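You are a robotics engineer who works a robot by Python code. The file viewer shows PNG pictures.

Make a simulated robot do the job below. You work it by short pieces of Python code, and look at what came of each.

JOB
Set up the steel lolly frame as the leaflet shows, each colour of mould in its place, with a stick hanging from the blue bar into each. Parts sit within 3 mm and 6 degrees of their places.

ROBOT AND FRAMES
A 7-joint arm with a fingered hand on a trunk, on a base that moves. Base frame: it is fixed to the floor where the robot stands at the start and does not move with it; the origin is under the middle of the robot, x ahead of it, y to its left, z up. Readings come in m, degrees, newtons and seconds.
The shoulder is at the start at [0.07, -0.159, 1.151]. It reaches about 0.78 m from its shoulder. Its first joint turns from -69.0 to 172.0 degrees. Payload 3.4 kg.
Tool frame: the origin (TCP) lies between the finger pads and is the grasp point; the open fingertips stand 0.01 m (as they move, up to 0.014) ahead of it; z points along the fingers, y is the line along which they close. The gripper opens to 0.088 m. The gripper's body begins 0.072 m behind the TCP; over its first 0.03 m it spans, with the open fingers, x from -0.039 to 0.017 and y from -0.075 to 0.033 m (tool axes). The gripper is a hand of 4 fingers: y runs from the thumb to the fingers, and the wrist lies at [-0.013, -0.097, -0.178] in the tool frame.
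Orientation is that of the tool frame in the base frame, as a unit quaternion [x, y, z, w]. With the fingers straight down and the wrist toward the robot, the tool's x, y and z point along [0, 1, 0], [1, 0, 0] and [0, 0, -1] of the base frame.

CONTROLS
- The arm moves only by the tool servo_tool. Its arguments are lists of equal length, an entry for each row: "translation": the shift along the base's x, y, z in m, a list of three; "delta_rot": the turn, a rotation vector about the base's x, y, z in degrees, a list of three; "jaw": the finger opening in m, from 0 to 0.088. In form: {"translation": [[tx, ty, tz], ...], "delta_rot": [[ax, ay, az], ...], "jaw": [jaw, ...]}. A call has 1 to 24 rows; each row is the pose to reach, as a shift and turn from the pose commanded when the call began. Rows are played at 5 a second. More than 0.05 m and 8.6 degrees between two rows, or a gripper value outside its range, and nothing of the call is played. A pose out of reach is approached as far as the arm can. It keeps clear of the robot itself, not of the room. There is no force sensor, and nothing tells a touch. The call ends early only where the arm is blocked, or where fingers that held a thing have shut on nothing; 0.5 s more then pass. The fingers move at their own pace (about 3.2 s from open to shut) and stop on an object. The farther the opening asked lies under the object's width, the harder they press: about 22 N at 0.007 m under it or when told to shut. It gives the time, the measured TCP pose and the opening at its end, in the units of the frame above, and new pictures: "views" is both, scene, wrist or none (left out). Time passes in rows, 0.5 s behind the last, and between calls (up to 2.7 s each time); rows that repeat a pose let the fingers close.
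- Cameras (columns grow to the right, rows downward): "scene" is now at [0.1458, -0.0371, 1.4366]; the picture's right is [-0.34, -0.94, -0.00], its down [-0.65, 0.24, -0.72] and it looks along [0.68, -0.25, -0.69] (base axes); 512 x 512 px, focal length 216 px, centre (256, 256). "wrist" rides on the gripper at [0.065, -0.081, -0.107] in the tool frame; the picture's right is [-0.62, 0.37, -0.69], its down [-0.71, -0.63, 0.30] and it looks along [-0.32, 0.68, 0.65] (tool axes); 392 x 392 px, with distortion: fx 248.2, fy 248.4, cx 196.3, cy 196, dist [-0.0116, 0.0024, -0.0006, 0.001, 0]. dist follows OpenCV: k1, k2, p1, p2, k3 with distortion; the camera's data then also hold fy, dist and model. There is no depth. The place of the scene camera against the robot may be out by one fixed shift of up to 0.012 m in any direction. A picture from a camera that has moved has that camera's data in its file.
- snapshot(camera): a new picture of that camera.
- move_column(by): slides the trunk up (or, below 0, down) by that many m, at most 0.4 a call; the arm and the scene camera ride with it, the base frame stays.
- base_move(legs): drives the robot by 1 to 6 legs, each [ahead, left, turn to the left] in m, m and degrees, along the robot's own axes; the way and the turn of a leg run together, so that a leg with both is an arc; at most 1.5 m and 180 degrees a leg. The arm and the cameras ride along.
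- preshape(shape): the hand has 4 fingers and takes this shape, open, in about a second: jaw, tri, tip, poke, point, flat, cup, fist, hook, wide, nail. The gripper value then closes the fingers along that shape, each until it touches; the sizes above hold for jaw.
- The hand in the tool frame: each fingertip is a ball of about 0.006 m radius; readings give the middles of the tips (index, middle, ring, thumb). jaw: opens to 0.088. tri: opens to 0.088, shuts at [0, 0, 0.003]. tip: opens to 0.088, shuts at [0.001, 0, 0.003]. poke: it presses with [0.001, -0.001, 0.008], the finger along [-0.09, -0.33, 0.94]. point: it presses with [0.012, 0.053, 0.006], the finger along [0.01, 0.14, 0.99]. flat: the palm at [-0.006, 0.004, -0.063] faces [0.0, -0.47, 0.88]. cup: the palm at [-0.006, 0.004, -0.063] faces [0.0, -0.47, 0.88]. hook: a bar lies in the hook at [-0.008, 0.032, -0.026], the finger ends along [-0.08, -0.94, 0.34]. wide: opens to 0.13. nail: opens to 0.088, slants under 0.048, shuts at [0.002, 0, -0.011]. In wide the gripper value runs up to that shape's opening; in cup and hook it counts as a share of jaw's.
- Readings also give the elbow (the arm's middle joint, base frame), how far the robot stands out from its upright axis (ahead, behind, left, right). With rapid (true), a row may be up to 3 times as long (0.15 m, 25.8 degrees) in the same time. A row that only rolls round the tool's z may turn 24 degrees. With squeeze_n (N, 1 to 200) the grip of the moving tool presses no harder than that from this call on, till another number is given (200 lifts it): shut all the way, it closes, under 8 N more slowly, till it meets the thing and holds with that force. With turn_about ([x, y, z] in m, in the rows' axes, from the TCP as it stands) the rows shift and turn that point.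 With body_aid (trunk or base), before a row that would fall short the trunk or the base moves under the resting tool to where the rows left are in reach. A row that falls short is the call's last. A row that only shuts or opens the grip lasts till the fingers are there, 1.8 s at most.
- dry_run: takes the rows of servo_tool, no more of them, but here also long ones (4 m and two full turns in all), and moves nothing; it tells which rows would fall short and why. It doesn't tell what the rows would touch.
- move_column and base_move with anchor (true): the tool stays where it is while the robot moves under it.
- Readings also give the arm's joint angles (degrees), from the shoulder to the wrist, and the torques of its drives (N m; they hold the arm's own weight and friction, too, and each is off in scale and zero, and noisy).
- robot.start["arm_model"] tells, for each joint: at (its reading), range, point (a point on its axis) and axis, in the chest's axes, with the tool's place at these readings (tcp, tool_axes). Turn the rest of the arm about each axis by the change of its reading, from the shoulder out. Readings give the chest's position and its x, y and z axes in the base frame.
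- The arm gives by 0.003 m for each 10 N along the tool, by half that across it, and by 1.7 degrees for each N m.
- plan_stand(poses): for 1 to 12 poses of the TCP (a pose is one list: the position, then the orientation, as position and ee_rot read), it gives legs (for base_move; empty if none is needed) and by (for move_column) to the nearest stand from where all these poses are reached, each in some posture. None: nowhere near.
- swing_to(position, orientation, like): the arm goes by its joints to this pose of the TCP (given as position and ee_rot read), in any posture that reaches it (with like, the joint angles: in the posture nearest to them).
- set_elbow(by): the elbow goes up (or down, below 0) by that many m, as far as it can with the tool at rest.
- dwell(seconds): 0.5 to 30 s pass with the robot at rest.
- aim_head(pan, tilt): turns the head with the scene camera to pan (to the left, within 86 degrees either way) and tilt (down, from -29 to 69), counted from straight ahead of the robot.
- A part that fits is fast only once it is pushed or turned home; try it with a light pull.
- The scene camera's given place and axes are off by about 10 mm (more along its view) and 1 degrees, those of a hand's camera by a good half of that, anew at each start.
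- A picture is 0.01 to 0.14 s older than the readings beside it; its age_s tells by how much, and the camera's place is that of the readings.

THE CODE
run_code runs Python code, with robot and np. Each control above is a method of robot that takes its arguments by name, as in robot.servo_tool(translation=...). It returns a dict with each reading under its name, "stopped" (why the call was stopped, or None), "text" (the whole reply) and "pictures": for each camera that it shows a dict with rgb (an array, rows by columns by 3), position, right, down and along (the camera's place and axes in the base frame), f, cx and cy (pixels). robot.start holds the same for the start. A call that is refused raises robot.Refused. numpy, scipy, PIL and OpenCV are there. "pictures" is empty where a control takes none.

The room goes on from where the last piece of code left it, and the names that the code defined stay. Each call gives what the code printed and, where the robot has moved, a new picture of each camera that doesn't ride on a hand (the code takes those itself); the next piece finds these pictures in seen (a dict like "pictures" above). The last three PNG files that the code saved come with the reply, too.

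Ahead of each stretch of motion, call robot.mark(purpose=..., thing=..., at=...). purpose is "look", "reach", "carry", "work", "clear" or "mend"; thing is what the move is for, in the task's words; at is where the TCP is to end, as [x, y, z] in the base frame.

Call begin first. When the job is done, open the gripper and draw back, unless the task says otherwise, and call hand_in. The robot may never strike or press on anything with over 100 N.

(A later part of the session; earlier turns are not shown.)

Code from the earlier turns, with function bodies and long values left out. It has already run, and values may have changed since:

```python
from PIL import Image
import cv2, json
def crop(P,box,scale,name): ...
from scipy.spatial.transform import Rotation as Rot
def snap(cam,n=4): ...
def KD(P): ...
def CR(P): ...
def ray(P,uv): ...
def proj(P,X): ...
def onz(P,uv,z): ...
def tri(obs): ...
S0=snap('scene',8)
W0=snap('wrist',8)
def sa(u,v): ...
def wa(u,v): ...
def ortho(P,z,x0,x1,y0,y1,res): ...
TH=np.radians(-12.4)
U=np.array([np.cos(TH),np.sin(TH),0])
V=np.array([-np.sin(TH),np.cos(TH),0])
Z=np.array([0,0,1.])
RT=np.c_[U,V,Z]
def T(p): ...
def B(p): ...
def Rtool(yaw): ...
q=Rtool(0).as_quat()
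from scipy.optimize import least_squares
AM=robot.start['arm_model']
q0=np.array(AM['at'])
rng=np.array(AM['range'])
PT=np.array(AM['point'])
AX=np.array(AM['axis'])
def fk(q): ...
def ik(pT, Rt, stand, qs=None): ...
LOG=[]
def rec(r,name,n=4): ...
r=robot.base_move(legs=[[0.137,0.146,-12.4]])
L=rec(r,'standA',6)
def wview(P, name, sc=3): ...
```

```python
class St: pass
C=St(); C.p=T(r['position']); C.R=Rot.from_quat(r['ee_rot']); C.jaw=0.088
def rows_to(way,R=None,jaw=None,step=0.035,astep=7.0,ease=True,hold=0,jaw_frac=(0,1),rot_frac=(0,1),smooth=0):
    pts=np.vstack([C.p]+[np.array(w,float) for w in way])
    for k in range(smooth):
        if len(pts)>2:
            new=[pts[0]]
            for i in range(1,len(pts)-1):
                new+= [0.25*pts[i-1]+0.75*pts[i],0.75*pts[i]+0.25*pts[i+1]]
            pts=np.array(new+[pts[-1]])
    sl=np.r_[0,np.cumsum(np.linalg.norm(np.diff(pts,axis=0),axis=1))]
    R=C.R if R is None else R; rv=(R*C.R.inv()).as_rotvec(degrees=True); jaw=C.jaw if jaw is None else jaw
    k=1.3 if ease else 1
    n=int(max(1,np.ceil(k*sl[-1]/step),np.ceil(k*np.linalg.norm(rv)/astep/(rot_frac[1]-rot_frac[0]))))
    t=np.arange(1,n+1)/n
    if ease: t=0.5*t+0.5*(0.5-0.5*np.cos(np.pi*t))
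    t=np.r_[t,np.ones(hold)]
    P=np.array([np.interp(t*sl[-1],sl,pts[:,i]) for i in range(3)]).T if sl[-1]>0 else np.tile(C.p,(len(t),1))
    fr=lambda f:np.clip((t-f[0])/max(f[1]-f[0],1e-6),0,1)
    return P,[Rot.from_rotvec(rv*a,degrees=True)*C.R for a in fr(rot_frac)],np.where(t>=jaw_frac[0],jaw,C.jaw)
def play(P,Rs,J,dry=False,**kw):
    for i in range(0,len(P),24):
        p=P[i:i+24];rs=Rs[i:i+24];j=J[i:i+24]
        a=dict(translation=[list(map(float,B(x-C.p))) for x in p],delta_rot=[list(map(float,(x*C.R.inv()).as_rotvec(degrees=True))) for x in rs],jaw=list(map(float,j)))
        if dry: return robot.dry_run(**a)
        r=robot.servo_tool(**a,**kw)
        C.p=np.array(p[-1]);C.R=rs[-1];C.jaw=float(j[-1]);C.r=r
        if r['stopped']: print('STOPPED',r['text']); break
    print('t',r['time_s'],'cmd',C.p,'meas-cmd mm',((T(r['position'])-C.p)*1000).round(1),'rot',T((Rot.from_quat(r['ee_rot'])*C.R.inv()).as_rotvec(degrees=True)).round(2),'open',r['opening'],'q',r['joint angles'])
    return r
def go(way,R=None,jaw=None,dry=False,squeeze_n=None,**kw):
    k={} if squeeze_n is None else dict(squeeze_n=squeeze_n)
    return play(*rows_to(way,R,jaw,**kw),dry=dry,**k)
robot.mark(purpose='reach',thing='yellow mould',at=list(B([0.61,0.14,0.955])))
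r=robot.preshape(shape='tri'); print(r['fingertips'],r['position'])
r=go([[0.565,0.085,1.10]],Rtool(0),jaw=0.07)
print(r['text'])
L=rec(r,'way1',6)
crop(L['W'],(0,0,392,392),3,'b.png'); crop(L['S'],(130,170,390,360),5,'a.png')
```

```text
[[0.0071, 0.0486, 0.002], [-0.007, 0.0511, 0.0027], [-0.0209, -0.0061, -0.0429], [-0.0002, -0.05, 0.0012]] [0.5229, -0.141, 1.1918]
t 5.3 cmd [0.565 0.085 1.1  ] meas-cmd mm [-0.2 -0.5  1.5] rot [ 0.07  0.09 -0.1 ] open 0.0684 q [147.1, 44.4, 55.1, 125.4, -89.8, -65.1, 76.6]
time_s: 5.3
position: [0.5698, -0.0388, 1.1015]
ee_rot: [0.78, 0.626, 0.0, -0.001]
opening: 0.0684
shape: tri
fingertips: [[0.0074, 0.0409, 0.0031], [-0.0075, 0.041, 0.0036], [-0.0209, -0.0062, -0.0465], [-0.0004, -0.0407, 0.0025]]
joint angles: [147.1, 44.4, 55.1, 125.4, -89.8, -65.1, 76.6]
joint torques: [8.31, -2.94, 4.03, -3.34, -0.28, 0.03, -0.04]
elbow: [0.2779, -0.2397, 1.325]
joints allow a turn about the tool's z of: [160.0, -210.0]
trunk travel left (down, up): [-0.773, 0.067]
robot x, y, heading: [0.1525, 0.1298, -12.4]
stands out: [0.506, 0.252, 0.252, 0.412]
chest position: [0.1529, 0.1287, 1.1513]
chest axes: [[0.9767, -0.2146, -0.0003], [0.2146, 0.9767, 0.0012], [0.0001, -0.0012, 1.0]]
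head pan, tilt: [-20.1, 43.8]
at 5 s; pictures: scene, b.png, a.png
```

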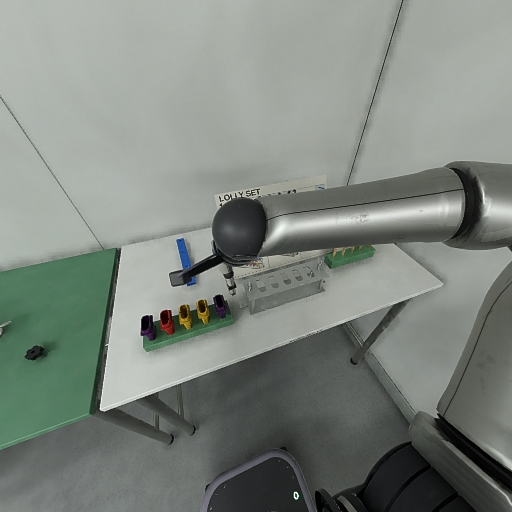

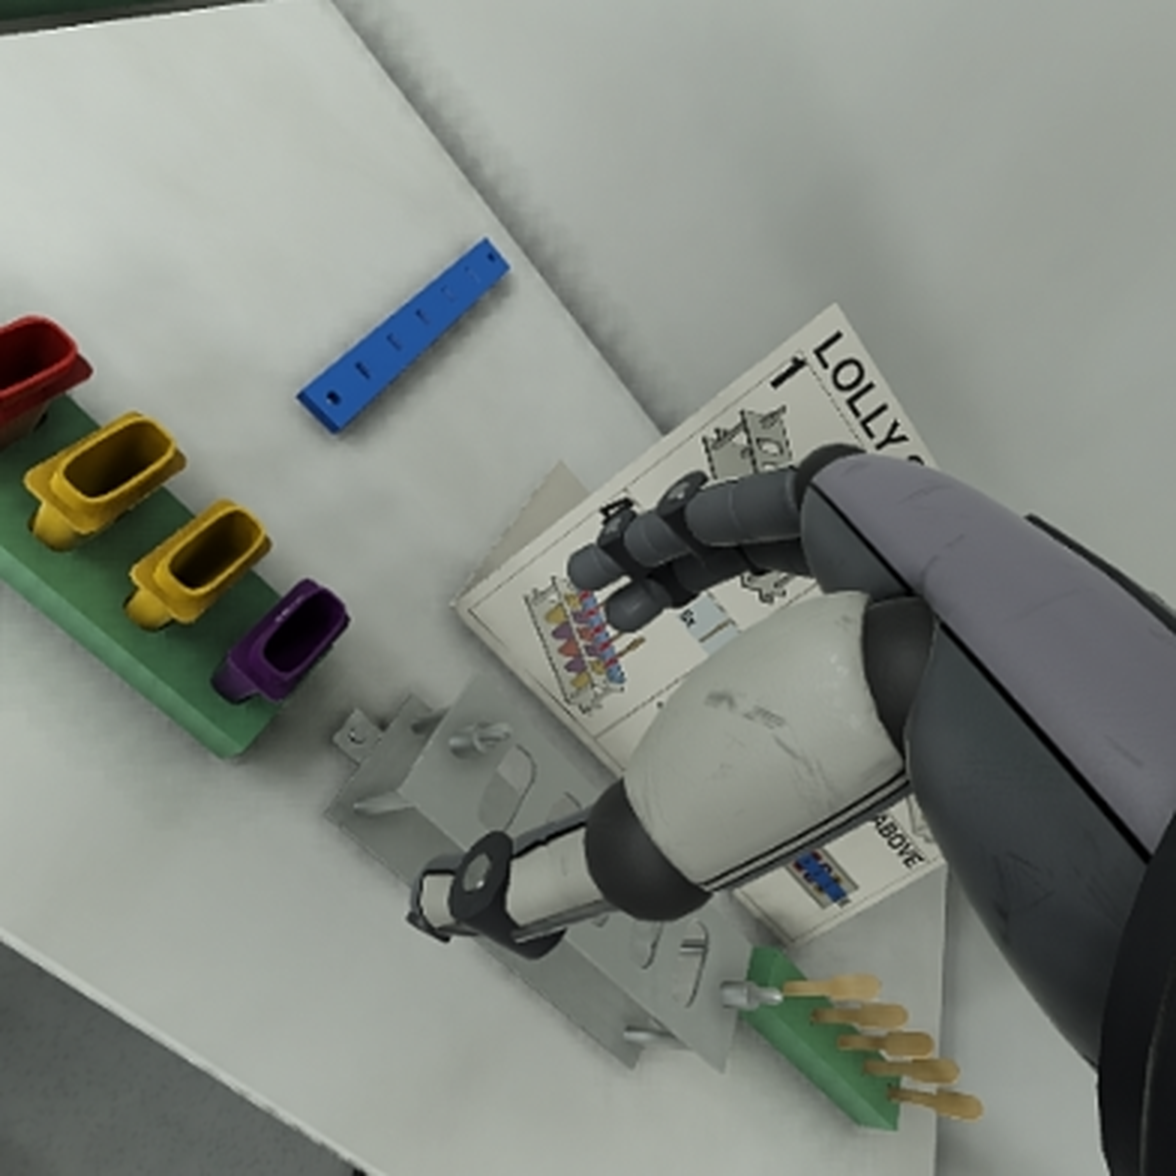

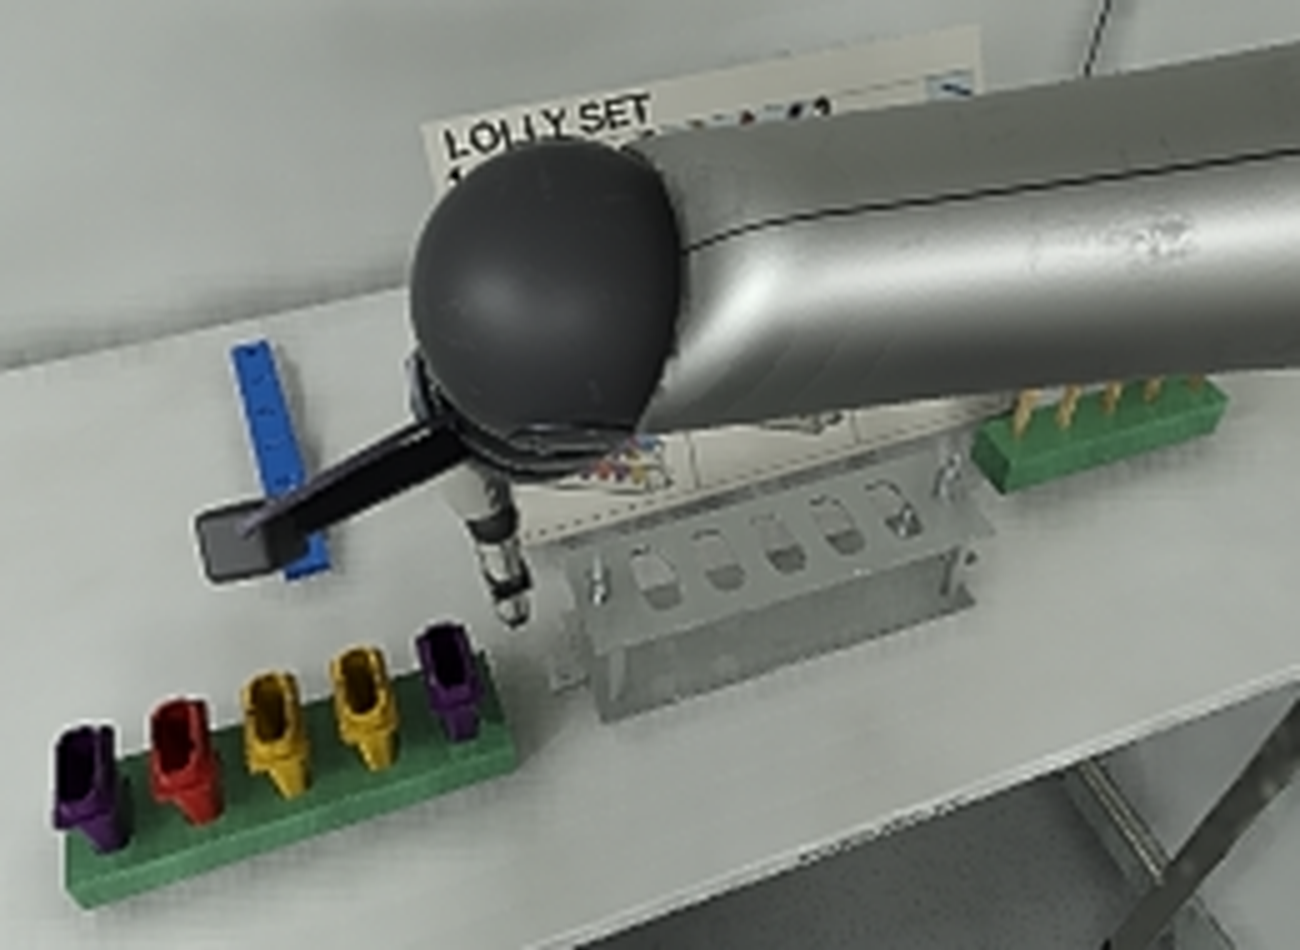

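```python
def w3(u,v): return np.array([(u+.5)/3-.5,(v+.5)/3-.5])
def s0(u,v): return np.array([120+(u+.5)/5-.5,160+(v+.5)/5-.5])
def s2(u,v): return np.array([130+(u+.5)/5-.5,170+(v+.5)/5-.5])
OBS={
'barN':{(0,'W'):w3(321,273),(1,'W'):w3(177,320),(2,'W'):w3(333,398),(0,'S'):s0(354,468)},
'barF':{(0,'W'):w3(485,228),(1,'W'):w3(363,207),(2,'W'):w3(491,257),(2,'S'):s2(251,352)},
'leafTL':{(0,'W'):w3(699,229),(1,'W'):w3(622,227),(2,'W'):w3(835,303),(0,'S'):s0(495,95),(2,'S'):s2(420,123)},
'leafBL':{(0,'W'):w3(384,443),(1,'W'):w3(291,515),(2,'W'):w3(452,606),(0,'S'):s0(536,495)},
'fbNL':{(0,'W'):w3(234,538),(1,'W'):w3(141,683),(2,'W'):w3(323,815),(0,'S'):s0(567,649),(2,'S'):s2(604,722)},
'fbNR':{(2,'W'):w3(634,1066),(0,'S'):s0(945,609),(2,'S'):s2(976,602)},
'ftNL':{(0,'W'):w3(284,492),(1,'W'):w3(187,648),(2,'W'):w3(398,790)},
'ftFL':{(1,'W'):w3(285,557),(2,'W'):w3(478,673)},
'ftNR':{(2,'W'):w3(724,1072),(2,'S'):s2(996,531)},
'screwL':{(1,'W'):w3(182,622),(2,'W'):w3(358,736)},
'h1':{(0,'W'):w3(377,537),(1,'W'):w3(305,660),(0,'S'):s0(629,525),(2,'S'):s2(656,578)},
'h2':{(0,'W'):w3(413,588),(1,'W'):w3(357,708),(2,'S'):s2(720,560)},
'h3':{(0,'W'):w3(449,638),(1,'W'):w3(406,753),(2,'S'):s2(779,542)},
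'h4':{(0,'W'):w3(482,688),(1,'W'):w3(453,795),(2,'S'):s2(837,525)},
'h5':{(0,'W'):w3(516,737),(2,'W'):w3(689,963),(2,'S'):s2(893,508)},
'm5':{(0,'W'):w3(240,355),(1,'W'):w3(85,499),(2,'W'):w3(302,632),(2,'S'):s2(446,651)},
'm4':{(0,'W'):w3(186,281),(2,'W'):w3(213,549),(2,'S'):s2(360,675)},
'm3':{(0,'W'):w3(133,205),(2,'W'):w3(117,457),(2,'S'):s2(271,700)},
'm2':{(0,'W'):w3(79,126),(0,'S'):s0(192,573),(2,'S'):s2(178,728)},
'tabFL':{(0,'W'):w3(389,28),(0,'S'):s0(123,293)},
'st5':{(0,'W'):w3(794,989),(1,'W'):w3(806,997),(2,'W'):w3(982,1108),(0,'S'):s0(1262,371)},
'st4':{(0,'W'):w3(774,943),(1,'W'):w3(782,960),(2,'W'):w3(958,1071),(0,'S'):s0(1203,370)},
'st5b':{(0,'W'):w3(719,984),(1,'W'):w3(731,990),(2,'W'):w3(890,1093)},
}
def camfix(P,dc,dv=np.zeros(6)):
    R=CR(P); Q=dict(P)
    R2=Rot.from_rotvec(dv[3:]).as_matrix()@R@Rot.from_rotvec(dc[3:]).as_matrix()
    Q['position']=np.array(P['position'])+R@dc[:3]+dv[:3]; Q['right'],Q['down'],Q['along']=R2.T; return Q
def BA(OBS,extra=None):
    names=list(OBS); views=sorted({k for n in names for k in OBS[n]})
    X0=np.array([tri([(LOG[i][c],uv) for (i,c),uv in OBS[n].items()])[0] for n in names])
    def un(x): return x[:6],x[6:12],x[12:12+6*len(views)].reshape(-1,6),x[12+6*len(views):].reshape(-1,3)
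    def f(x):
        dw,ds,dv,X=un(x); res=[]
        for j,(i,c) in enumerate(views):
            Q=camfix(LOG[i][c],dw if c=='W' else ds,dv[j]); idx=[k for k,n in enumerate(names) if (i,c) in OBS[n]]
            res.append(((proj(Q,X[idx])-np.array([OBS[names[k]][(i,c)] for k in idx]))/0.4).ravel())
        res+= [dw[:3]/0.004,dw[3:]/0.008,ds[:3]/0.008,ds[3:]/0.015,(dv[:,:3]/0.0007).ravel(),(dv[:,3:]/0.0015).ravel()]
        if extra: res.append(extra(dw))
        return np.concatenate(res)
    s=least_squares(f,np.r_[np.zeros(12+6*len(views)),X0.ravel()],loss='soft_l1',f_scale=2,x_scale=0.001)
    dw,ds,dv,X=un(s.x); print('cost',s.cost,len(s.fun),'dw',dw[:3]*1000,np.degrees(dw[3:]),'ds',ds[:3]*1000,np.degrees(ds[3:]))
    return dw,ds,dict(zip(views,dv)),dict(zip(names,T(X)))
dw,ds,DV,PTS=BA(OBS)
for k,v in PTS.items(): print(k,v)
# fingertips overlay
def toolpose(L): return np.array(L['r']['position']),Rot.from_quat(L['r']['ee_rot'])
for L in LOG:
    p,R=toolpose(L); print(R.inv().apply(L['W']['position']-p),(R.inv().as_matrix()@CR(L['W'])).T.ravel())
L=LOG[2];p,R=toolpose(L)
im=cv2.resize(L['W']['rgb'],None,fx=6,fy=6,interpolation=cv2.INTER_LANCZOS4)
for Q,col in((L['W'],(255,0,0)),(camfix(L['W'],dw),(0,255,0))):
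    for t in L['r']['fingertips']:
        X=p+R.apply(t);uv=(proj(Q,X)[0]+.5)*6-.5; cv2.circle(im,tuple(uv.round().astype(int)),int(6*248*0.006/np.linalg.norm(X-Q['position'])),col,1)
Image.fromarray(im[950:2000,700:1600]).save('a.png')
```

```text
cost 31.117026074461258 194 dw [ 2.6352  1.7367 -3.0873] [0.1255 0.1212 0.37  ] ds [-6.1256  7.0263 15.8402] [ 0.0234 -0.4978 -0.1231]
barN [0.8176 0.1832 0.8329]
barF [1.0579 0.1963 0.8314]
leafTL [0.9275 0.0388 1.0812]
leafBL [0.7741 0.0394 0.8287]
fbNL [0.6231 0.0249 0.8218]
fbNR [ 0.6263 -0.2473  0.8185]
ftNL [0.6266 0.0252 0.8949]
ftFL [0.7055 0.024  0.8946]
ftNR [ 0.6302 -0.2472  0.8902]
screwL [0.6681 0.0351 0.8214]
h1 [ 0.6678 -0.0256  0.8914]
h2 [ 0.6656 -0.0668  0.8949]
h3 [ 0.6648 -0.1077  0.8968]
h4 [ 0.6656 -0.1497  0.8952]
h5 [ 0.6666 -0.1923  0.8929]
m5 [0.6449 0.1083 0.9085]
m4 [0.6457 0.1577 0.9079]
m3 [0.6457 0.2067 0.9087]
m2 [0.6425 0.2527 0.9126]
tabFL [1.1268 0.4404 0.8152]
st5 [ 0.7244 -0.4977  0.9285]
st4 [ 0.7321 -0.4568  0.9295]
st5b [ 0.7252 -0.4956  0.8555]
[ 0.0667 -0.079  -0.1077] [-0.6196  0.3687 -0.6929 -0.7144 -0.6305  0.3034 -0.325   0.683   0.6541]
[ 0.0656 -0.0803 -0.1054] [-0.6198  0.3691 -0.6925 -0.7155 -0.6284  0.3053 -0.3225  0.6847  0.6536]
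[ 0.0651 -0.0819 -0.1068] [-0.6194  0.3681 -0.6935 -0.7154 -0.6284  0.3054 -0.3233  0.6853  0.6526]
at 5 s; pictures: a.png
```

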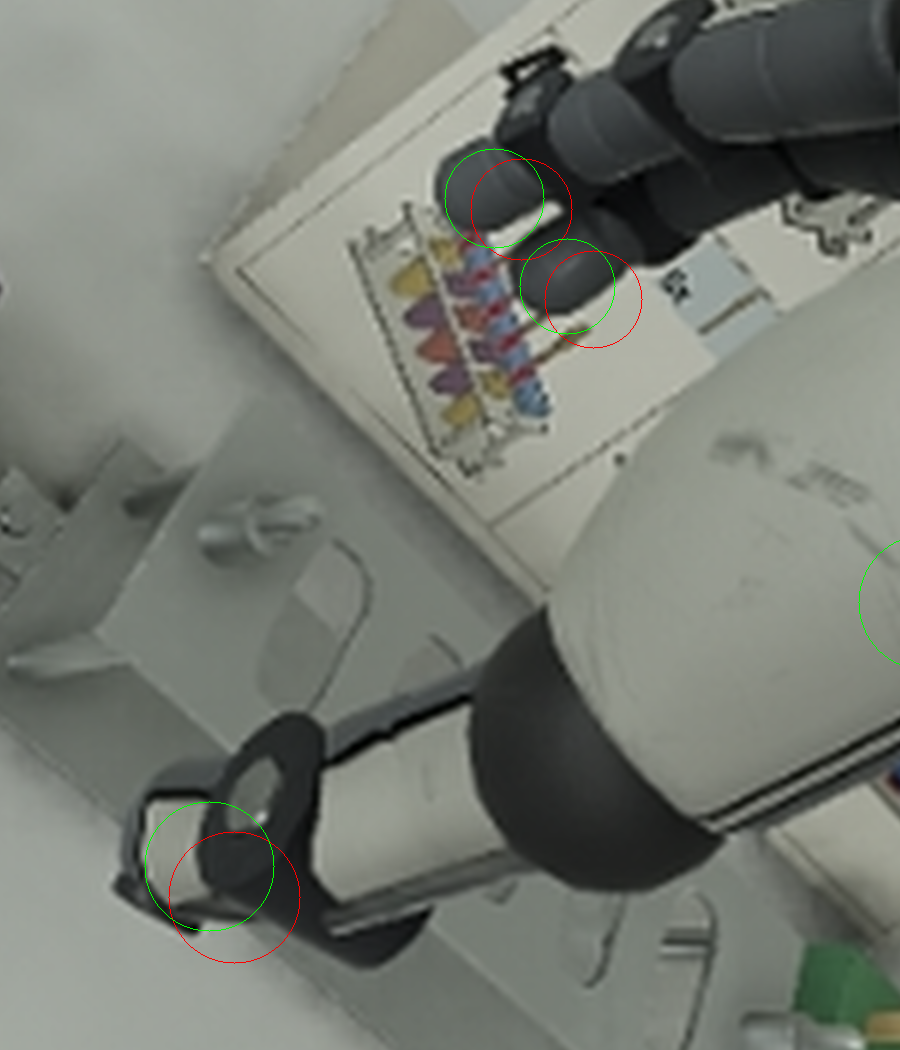

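```python
def rec(r,name,n=4):
    d=dict(name=name,r={k:v for k,v in r.items() if k not in('pictures','text')},W=snap('wrist',n),S=snap('scene',n),cp=C.p.copy(),cR=C.R); LOG.append(d); print('view',len(LOG)-1); return d
LOG[2]['cp']=C.p.copy();LOG[2]['cR']=C.R
robot.mark(purpose='reach',thing='yellow mould',at=list(B([0.645,0.157,0.905])))
r=go([[0.635,0.15,1.0],[0.645,0.157,0.945]],smooth=2)
L=rec(r,'hover m4',6)
crop(L['W'],(0,0,392,392),3,'b.png'); crop(L['S'],(190,165,360,295),8,'a.png')
```

```text
t 7.5 cmd [0.645 0.157 0.945] meas-cmd mm [0.1 0.3 1.1] rot [ 0.07  0.09 -0.1 ] open 0.0684 q [121.2, 21.0, 49.3, 107.2, -111.7, -51.8, 95.9]
view 3
at 7 s; pictures: scene, b.png, a.png
```

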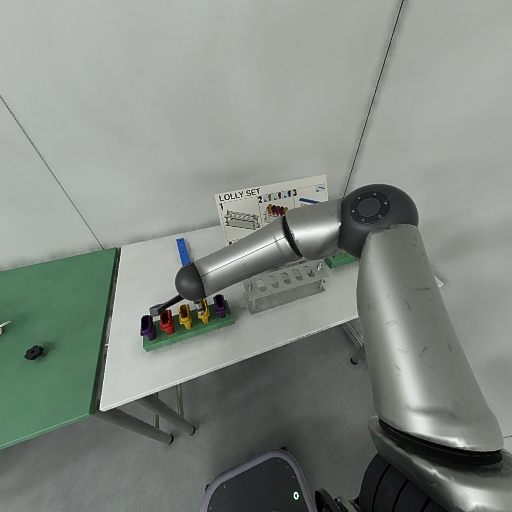

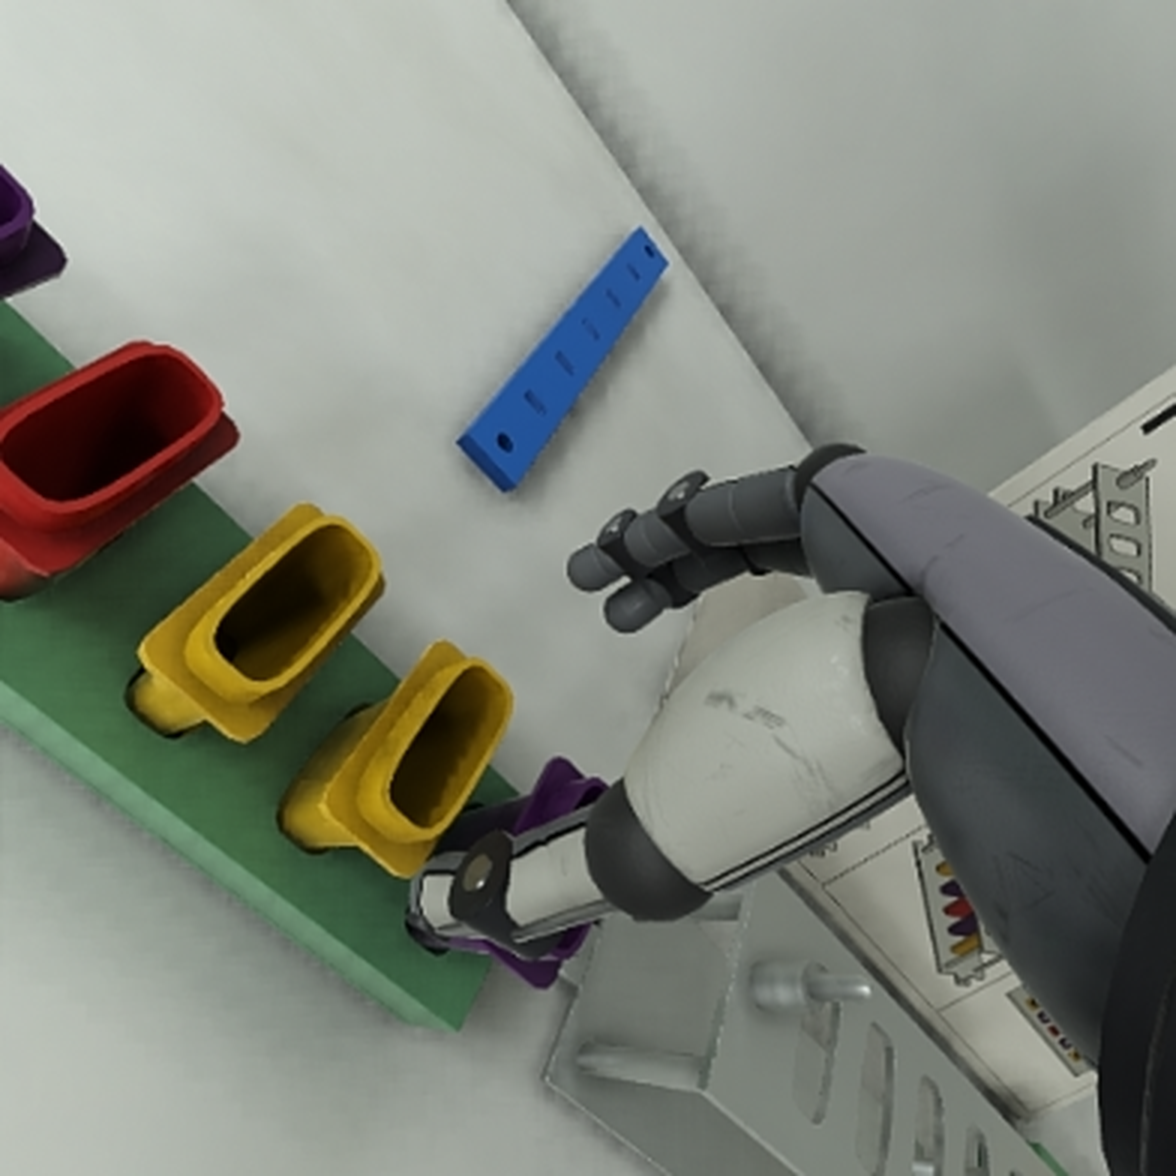

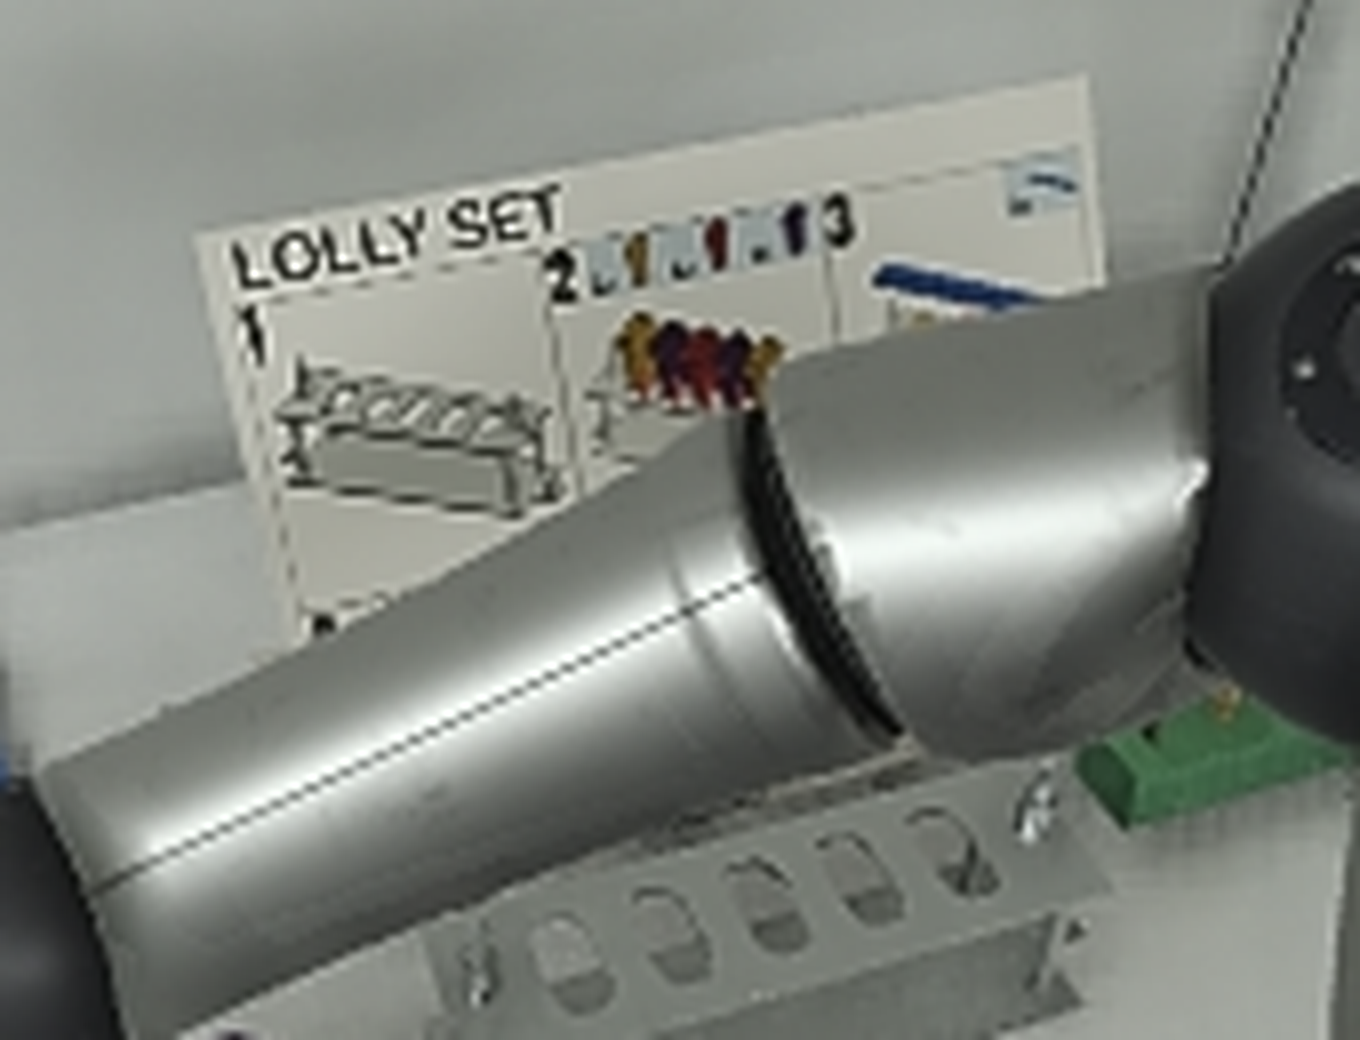

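```python
Mp=np.array([0.065,-0.081,-0.107])
MR=Rot.from_matrix([toolpose(L)[1].inv().as_matrix()@CR(L['W']) for L in LOG]).mean()
def tidy(L):
    if 'tp' in L: return
    p,R=toolpose(L); R2=Rot.from_matrix(CR(L['W']))*MR.inv()
    Rm=Rot.concatenate([R,R2]).mean(); p2=L['W']['position']-Rm.apply(Mp)
    L['p1']=T(p);L['p2']=T(p2);L['W0']={k:v for k,v in L['W'].items() if k!='rgb'}
    L['tp']=(p+p2)/2;L['tR']=Rm
    L['W']['position']=L['tp']+Rm.apply(Mp); L['W']['right'],L['W']['down'],L['W']['along']=(Rm*MR).as_matrix().T
for L in LOG: tidy(L); print(L['p1'],L['p2'],L.get('cp'))
TC={k:v for k,v in W0.items() if k!='rgb'}; TC['position']=Mp; TC['right'],TC['down'],TC['along']=MR.as_matrix().T
for k,uv in dict(barN=(505,442),barF=(649,251),fbNL=(545,1078),ftNL=(704,1090),m4=(450,747),m3=(296,600)).items(): OBS[k][(3,'W')]=w3(*uv)
TIPS=[([0.0074,0.0409,0.0031],w3(590,567),0.7),([-0.0075,0.041,0.0036],w3(626,610),0.7),([0.0049,0.0493,0.002],w3(609,552),0.7),([-0.0086,0.0497,0.0021],w3(642,592),0.7),([-0.0224,0.0498,0.0003],w3(683,625),0.7),([-0.0004,-0.0407,0.0025],w3(443,910),2.5)]
def tipres(dw):
    Q=camfix(TC,dw); return np.concatenate([(proj(Q,np.array(t))[0]-uv)/s for t,uv,s in TIPS])
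dw,ds,DV,PTS=BA(OBS,tipres); print(tipres(dw))
for k,v in PTS.items(): print(k,v)
def cam(i,c='W'):
    if i<0:i+=len(LOG)
    tidy(LOG[i]); return camfix(LOG[i][c],dw if c=='W' else ds,DV.get((i,c),np.zeros(6)))
def top(P,z,uc,vc,hu,hv,res,grid=0.01,gain=1):
    us=uc+hu-res*np.arange(int(round(2*hu/res))); vs=vc+hv-res*np.arange(int(round(2*hv/res)))
    X,Y=np.meshgrid(us,vs,indexing='ij'); uv=proj(P,B(np.c_[X.ravel(),Y.ravel(),np.full(X.size,z)])).astype(np.float32)
    im=cv2.remap(P['rgb'],uv[:,0].reshape(X.shape),uv[:,1].reshape(X.shape),cv2.INTER_CUBIC)
    if gain!=1: m=np.median(im); im=np.clip((im-m)*gain+128,0,255).astype(np.uint8)
    if grid:
        for u in np.arange(np.ceil((uc-hu)/grid),(uc+hu)/grid)*grid:
            y=int(round((uc+hu-u)/res)); cv2.putText(im,'%d'%round(u*1000),(0,y+4),0,0.4,(0,0,255),1)
            for v in np.arange(np.ceil((vc-hv)/grid),(vc+hv)/grid)*grid:
                x=int(round((vc+hv-v)/res)); cv2.drawMarker(im,(x,y),(0,255,255),cv2.MARKER_CROSS,5)
        for v in np.arange(np.ceil((vc-hv)/grid),(vc+hv)/grid)*grid:
            x=int(round((vc+hv-v)/res)); cv2.putText(im,'%d'%round(v*1000),(x-14,12),0,0.4,(0,0,255),1)
    return im
Image.fromarray(np.vstack([top(cam(i),PTS['m4'][2],0.645,0.19,0.04,0.13,0.0002) for i in (0,2,3)])).save('a.png')
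```

```text
[ 0.4481 -0.0918  1.19  ] [ 0.4495 -0.0899  1.1907] None
[ 0.5403 -0.0237  1.1918] [ 0.541  -0.0231  1.1902] None
[0.5648 0.0845 1.1015] [0.5641 0.0845 1.1014] [0.565 0.085 1.1  ]
[0.6451 0.1573 0.9461] [0.6447 0.1589 0.9453] [0.645 0.157 0.945]
cost 39.17014828436989 224 dw [ 3.6197  2.7886 -2.0815] [-0.157   0.3441  0.4244] ds [-5.4287  7.329  14.896 ] [ 0.1004 -0.1885 -0.1042]
[-0.6184  0.053  -0.1998  0.7483  0.7758 -0.0505  0.9284 -0.8589 -0.6256  0.5373 -0.1229 -0.8338]
barN [0.8231 0.1792 0.8277]
barF [1.065  0.191  0.8264]
leafTL [0.932  0.0337 1.0797]
leafBL [0.7775 0.034  0.8249]
fbNL [0.625  0.02   0.8191]
fbNR [ 0.6262 -0.2533  0.8172]
ftNL [0.6296 0.0204 0.8899]
ftFL [0.7081 0.019  0.8915]
ftNR [ 0.6303 -0.2534  0.8889]
screwL [0.6704 0.0302 0.8175]
h1 [ 0.6697 -0.0308  0.8886]
h2 [ 0.6674 -0.0723  0.8922]
h3 [ 0.6662 -0.1134  0.8945]
h4 [ 0.6667 -0.1556  0.8933]
h5 [ 0.6672 -0.1983  0.8915]
m5 [0.6477 0.1044 0.9044]
m4 [0.6486 0.1543 0.9034]
m3 [0.6497 0.2043 0.9026]
m2 [0.6462 0.2501 0.9079]
tabFL [1.1341 0.4361 0.8103]
st5 [ 0.7234 -0.5044  0.9291]
st4 [ 0.7314 -0.4635  0.9298]
st5b [ 0.7242 -0.5025  0.8558]
at 7 s; pictures: a.png
```

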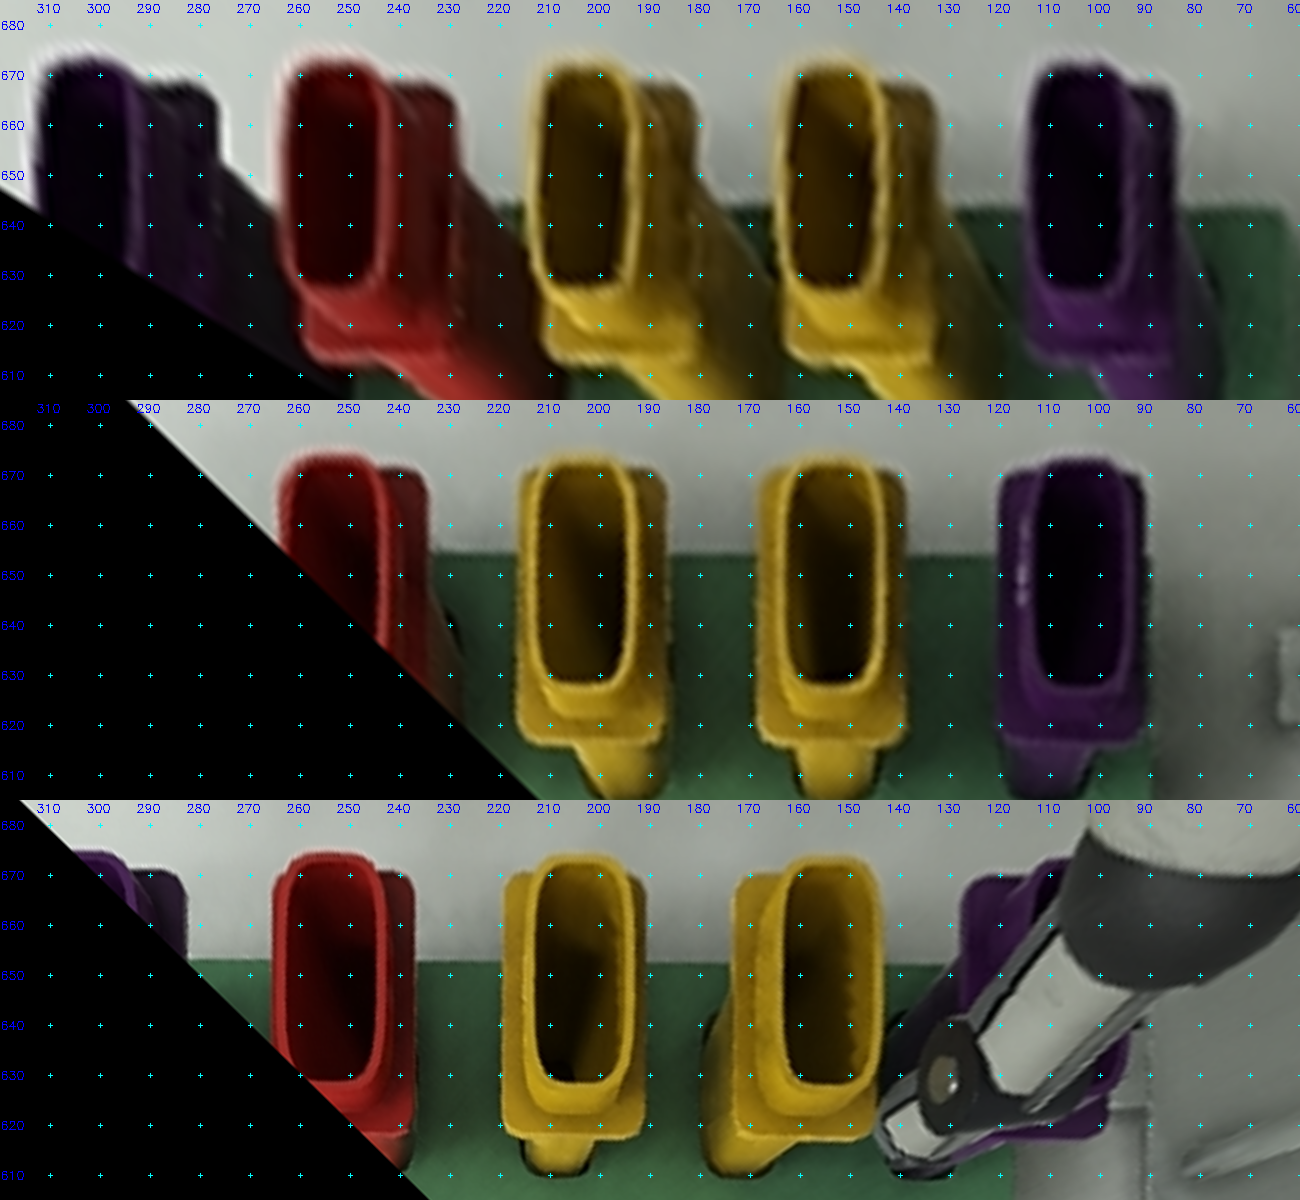

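```python
robot.mark(purpose='reach',thing='yellow mould',at=list(B([0.650,0.1535,0.902])))
r=go([[0.650,0.1535,0.92],[0.650,0.1535,0.902]],jaw=0.06,step=0.015,hold=1,smooth=1)
r=go([C.p],jaw=0.0,squeeze_n=10)
print(r['fingertips'])
L=rec(r,'grip m4',4)
crop(L['W'],(70,130,300,360),5,'b.png')
```

```text
t 8.9 cmd [0.65   0.1535 0.902 ] meas-cmd mm [-0.9 -0.   0.9] rot [ 0.14  0.18 -0.1 ] open 0.0599 q [115.1, 19.9, 47.3, 105.0, -119.1, -50.1, 100.3]
t 11.0 cmd [0.65   0.1535 0.902 ] meas-cmd mm [0.2 1.1 1.7] rot [ 0.09 -0.07 -0.1 ] open 0.0418 q [115.1, 19.9, 47.3, 105.0, -119.0, -50.2, 100.3]
[[0.0077, 0.0244, 0.0032], [-0.0071, 0.0263, 0.0036], [-0.0217, -0.0063, -0.0519], [0.0002, -0.031, 0.002]]
view 4
at 11 s; pictures: scene, b.png
```

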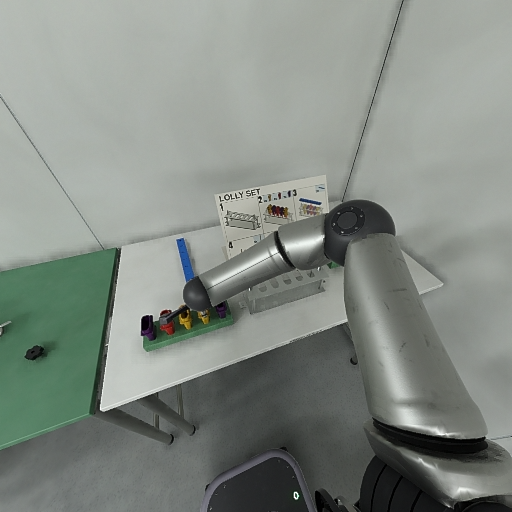

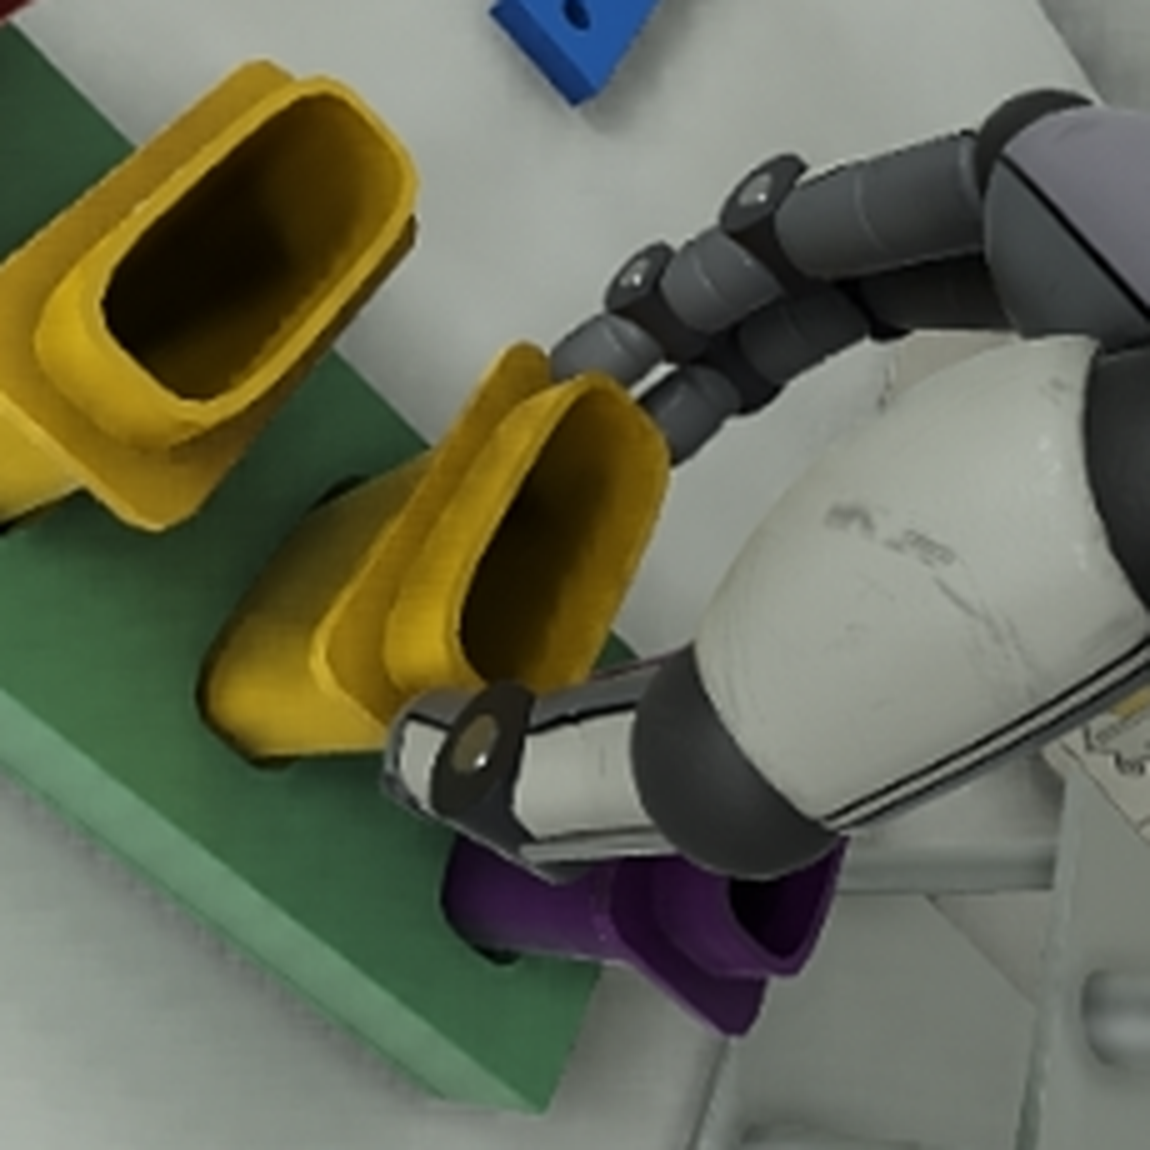

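```python
robot.mark(purpose='carry',thing='yellow mould',at=list(B([0.669,-0.198,0.904])))
r=go([[0.650,0.1535,0.94],[0.652,0.1535,1.03],[0.669,-0.198,1.03],[0.669,-0.198,0.995]],step=0.035,smooth=2,hold=1)
print(r['fingertips'])
L=rec(r,'over h5',6)
crop(L['W'],(0,0,392,392),3,'b.png'); crop(L['S'],(220,220,350,320),9,'a.png')
```

```text
t 15.4 cmd [ 0.669 -0.198  0.995] meas-cmd mm [ 0.7 -0.5  0.1] rot [ 0.07  0.09 -0.1 ] open 0.0416 q [135.2, 70.5, 38.0, 92.9, -89.0, -45.7, 20.7]
[[0.0067, 0.0249, 0.0027], [-0.0071, 0.0263, 0.0036], [-0.021, -0.0039, -0.055], [0.0002, -0.031, 0.002]]
view 5
at 15 s; pictures: scene, b.png, a.png
```

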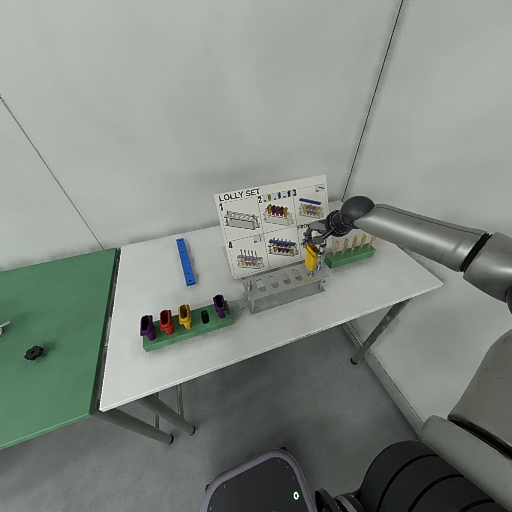

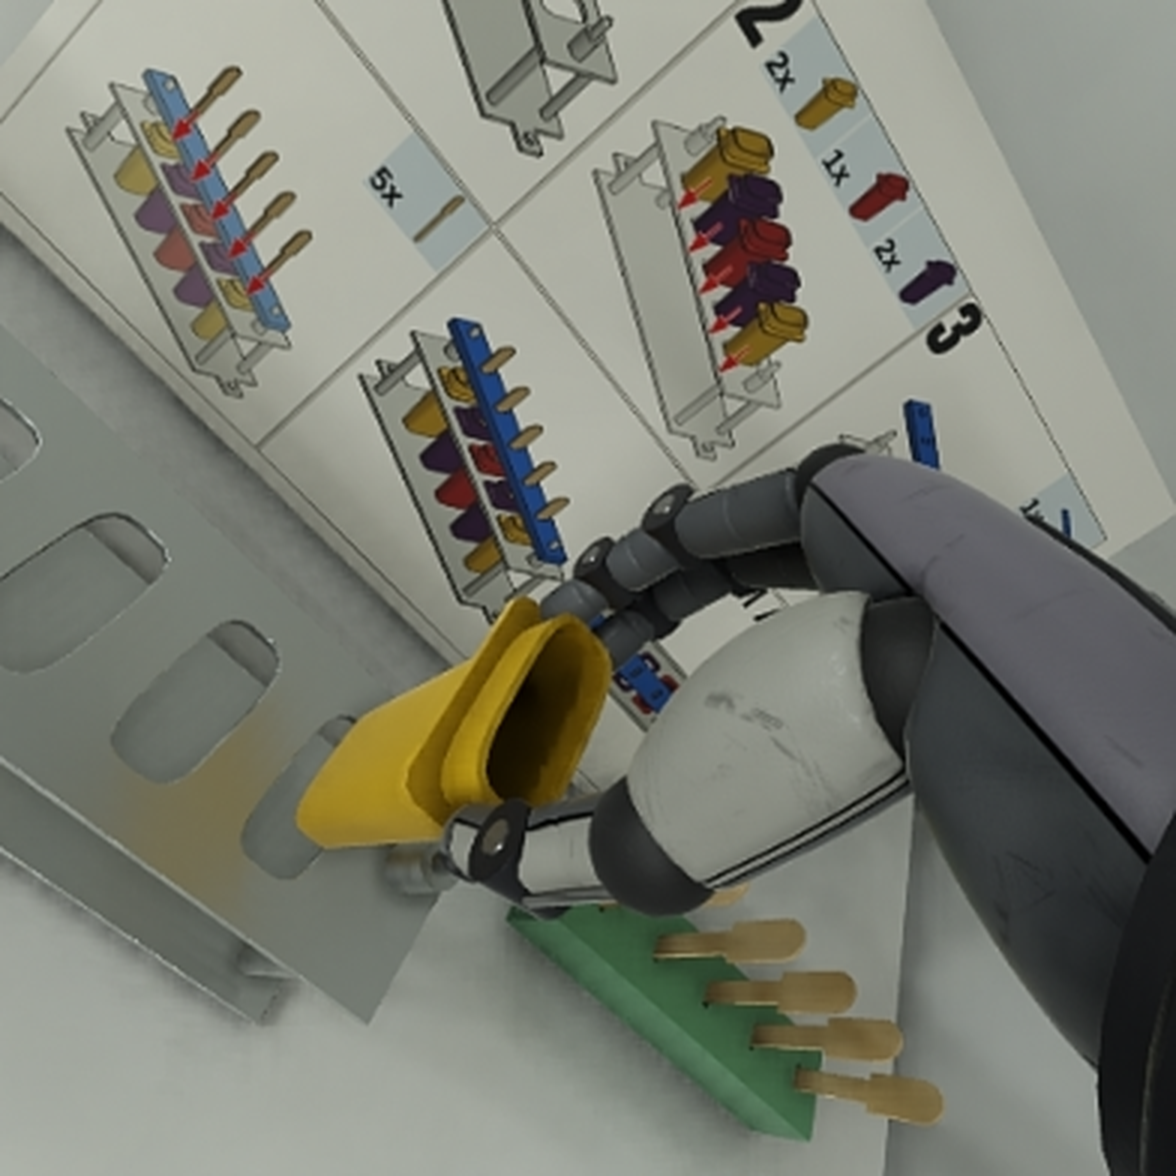

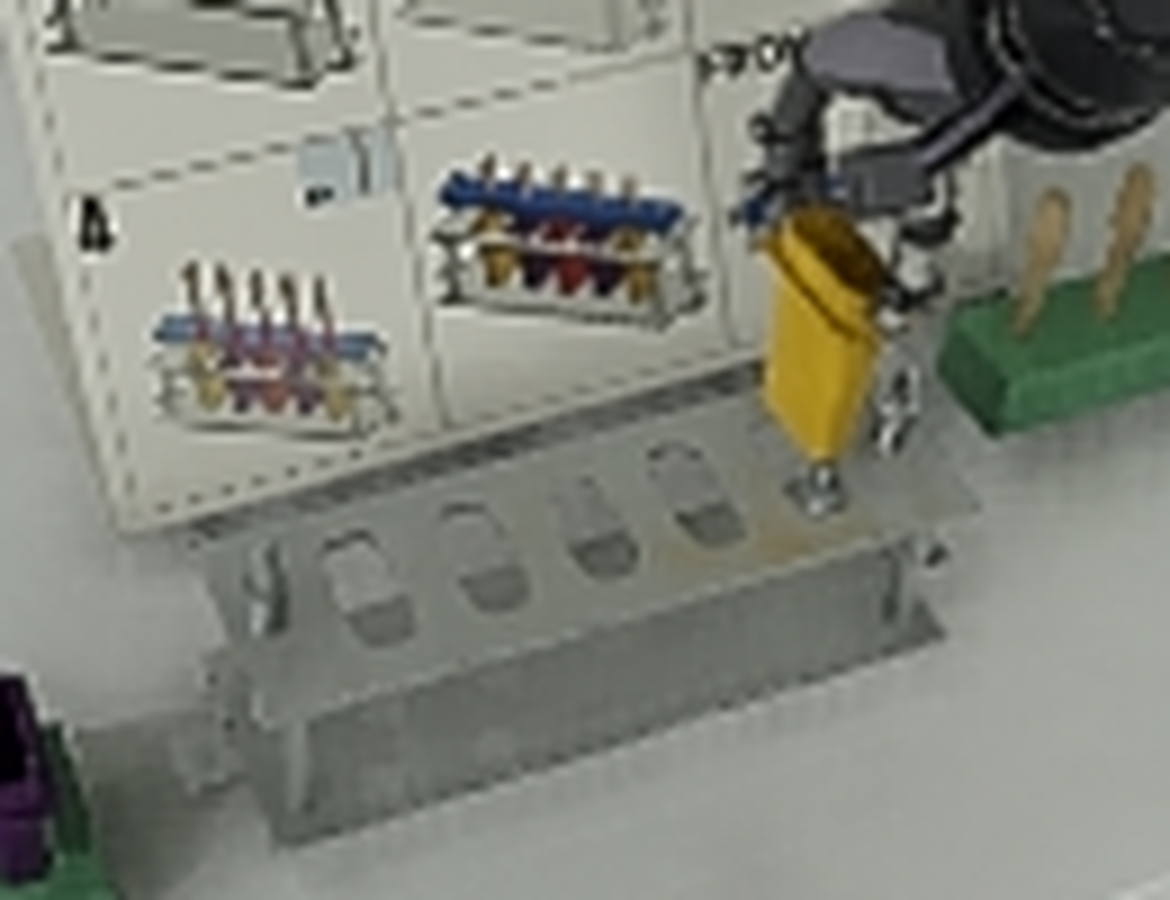

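```python
for L in LOG: tidy(L)
def s5(u,v): return np.array([220+(u+.5)/9-.5,220+(v+.5)/9-.5])
for k,uv in dict(ftNR=(367,1024),fbNR=(259,1024),st5=(943,1103),st4=(902,1040),st5b=(797,1078)).items(): OBS[k][(5,'W')]=w3(*uv)
for k in ('h1','h2','h3','h4','h5','m2','m3','m4','m5'): OBS.pop(k)
dw,ds,DV,PTS=BA(OBS,tipres)
for k,v in PTS.items(): print(k,v)
Image.fromarray(np.vstack([top(cam(i),0.891,0.668,-0.115,0.047,0.15,0.00025,gain=2.5) for i in (0,1,3,5)])).save('a.png')
def supell(a,b,n,z,N=64):
    t=np.linspace(0,2*np.pi,2000);c,s=np.cos(t),np.sin(t)
    P=np.c_[a*np.sign(c)*abs(c)**(2/n),b*np.sign(s)*abs(s)**(2/n),np.full(len(t),z)]
    sl=np.r_[0,np.cumsum(np.linalg.norm(np.diff(P,axis=0),axis=1))]
    return np.array([np.interp(np.linspace(0,sl[-1],N),sl,P[:,i]) for i in range(3)]).T
MOULD=[supell(0.0232,0.0107,4,0),supell(0.0217,0.0092,4,0),supell(0.028,0.015,12,-0.012),supell(0.019,0.0075,4,-0.08)]
def overlay(P,curves,box,sc,col=(0,255,255),im=None,gamma=1):
    if im is None:
        im=np.array(Image.fromarray(P['rgb']).crop(box).resize(((box[2]-box[0])*sc,(box[3]-box[1])*sc),Image.LANCZOS))
        if gamma!=1: im=(255*(im/255.)**gamma).astype(np.uint8)
    for c in curves:
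        uv=(proj(P,B(c))-box[:2]+.5)*sc-.5
        cv2.polylines(im,[(uv*16).round().astype(np.int32)],False,col,1,cv2.LINE_AA,4)
    return im
def place(curves,x):
    R=Rot.from_rotvec(x[3:6],degrees=True); return [R.apply(c)+x[:3] for c in curves]
tp=T(LOG[5]['tp']);print(tp,DV[(5,'W')])
Image.fromarray(overlay(cam(5),place(MOULD,np.r_[tp+[-0.002,0,0.001],0,0,0]),(70,180,220,310),7)).save('b.png')
Image.fromarray(overlay(cam(4),place(MOULD,np.r_[0.650,0.1538,0.9045,0,0,0])+place(MOULD,np.r_[0.650,0.2038,0.9045,0,0,0]),(40,130,220,310),6)).save('c.png')
```

```text
cost 19.417384270479655 178 dw [ 3.2864  2.535  -2.0764] [-0.2331  0.4505  0.5513] ds [-4.5873 -0.6702 15.2689] [-0.4332 -0.1731  0.2214]
barN [0.8247 0.1787 0.8268]
barF [1.0673 0.1898 0.8259]
leafTL [0.9332 0.0322 1.0797]
leafBL [0.7783 0.0334 0.8245]
fbNL [0.6252 0.0199 0.8192]
fbNR [ 0.6248 -0.2537  0.8175]
ftNL [0.6297 0.0202 0.8897]
ftFL [0.7083 0.0187 0.8914]
ftNR [ 0.6288 -0.2515  0.8905]
screwL [0.6709 0.03   0.8171]
tabFL [1.1318 0.4317 0.8131]
st5 [ 0.7222 -0.5049  0.9291]
st4 [ 0.7295 -0.4633  0.9304]
st5b [ 0.7238 -0.5037  0.8553]
[ 0.6699 -0.1984  0.9948] [ 0.0001 -0.      0.      0.     -0.0003 -0.0009]
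at 15 s; pictures: a.png, b.png, c.png
```

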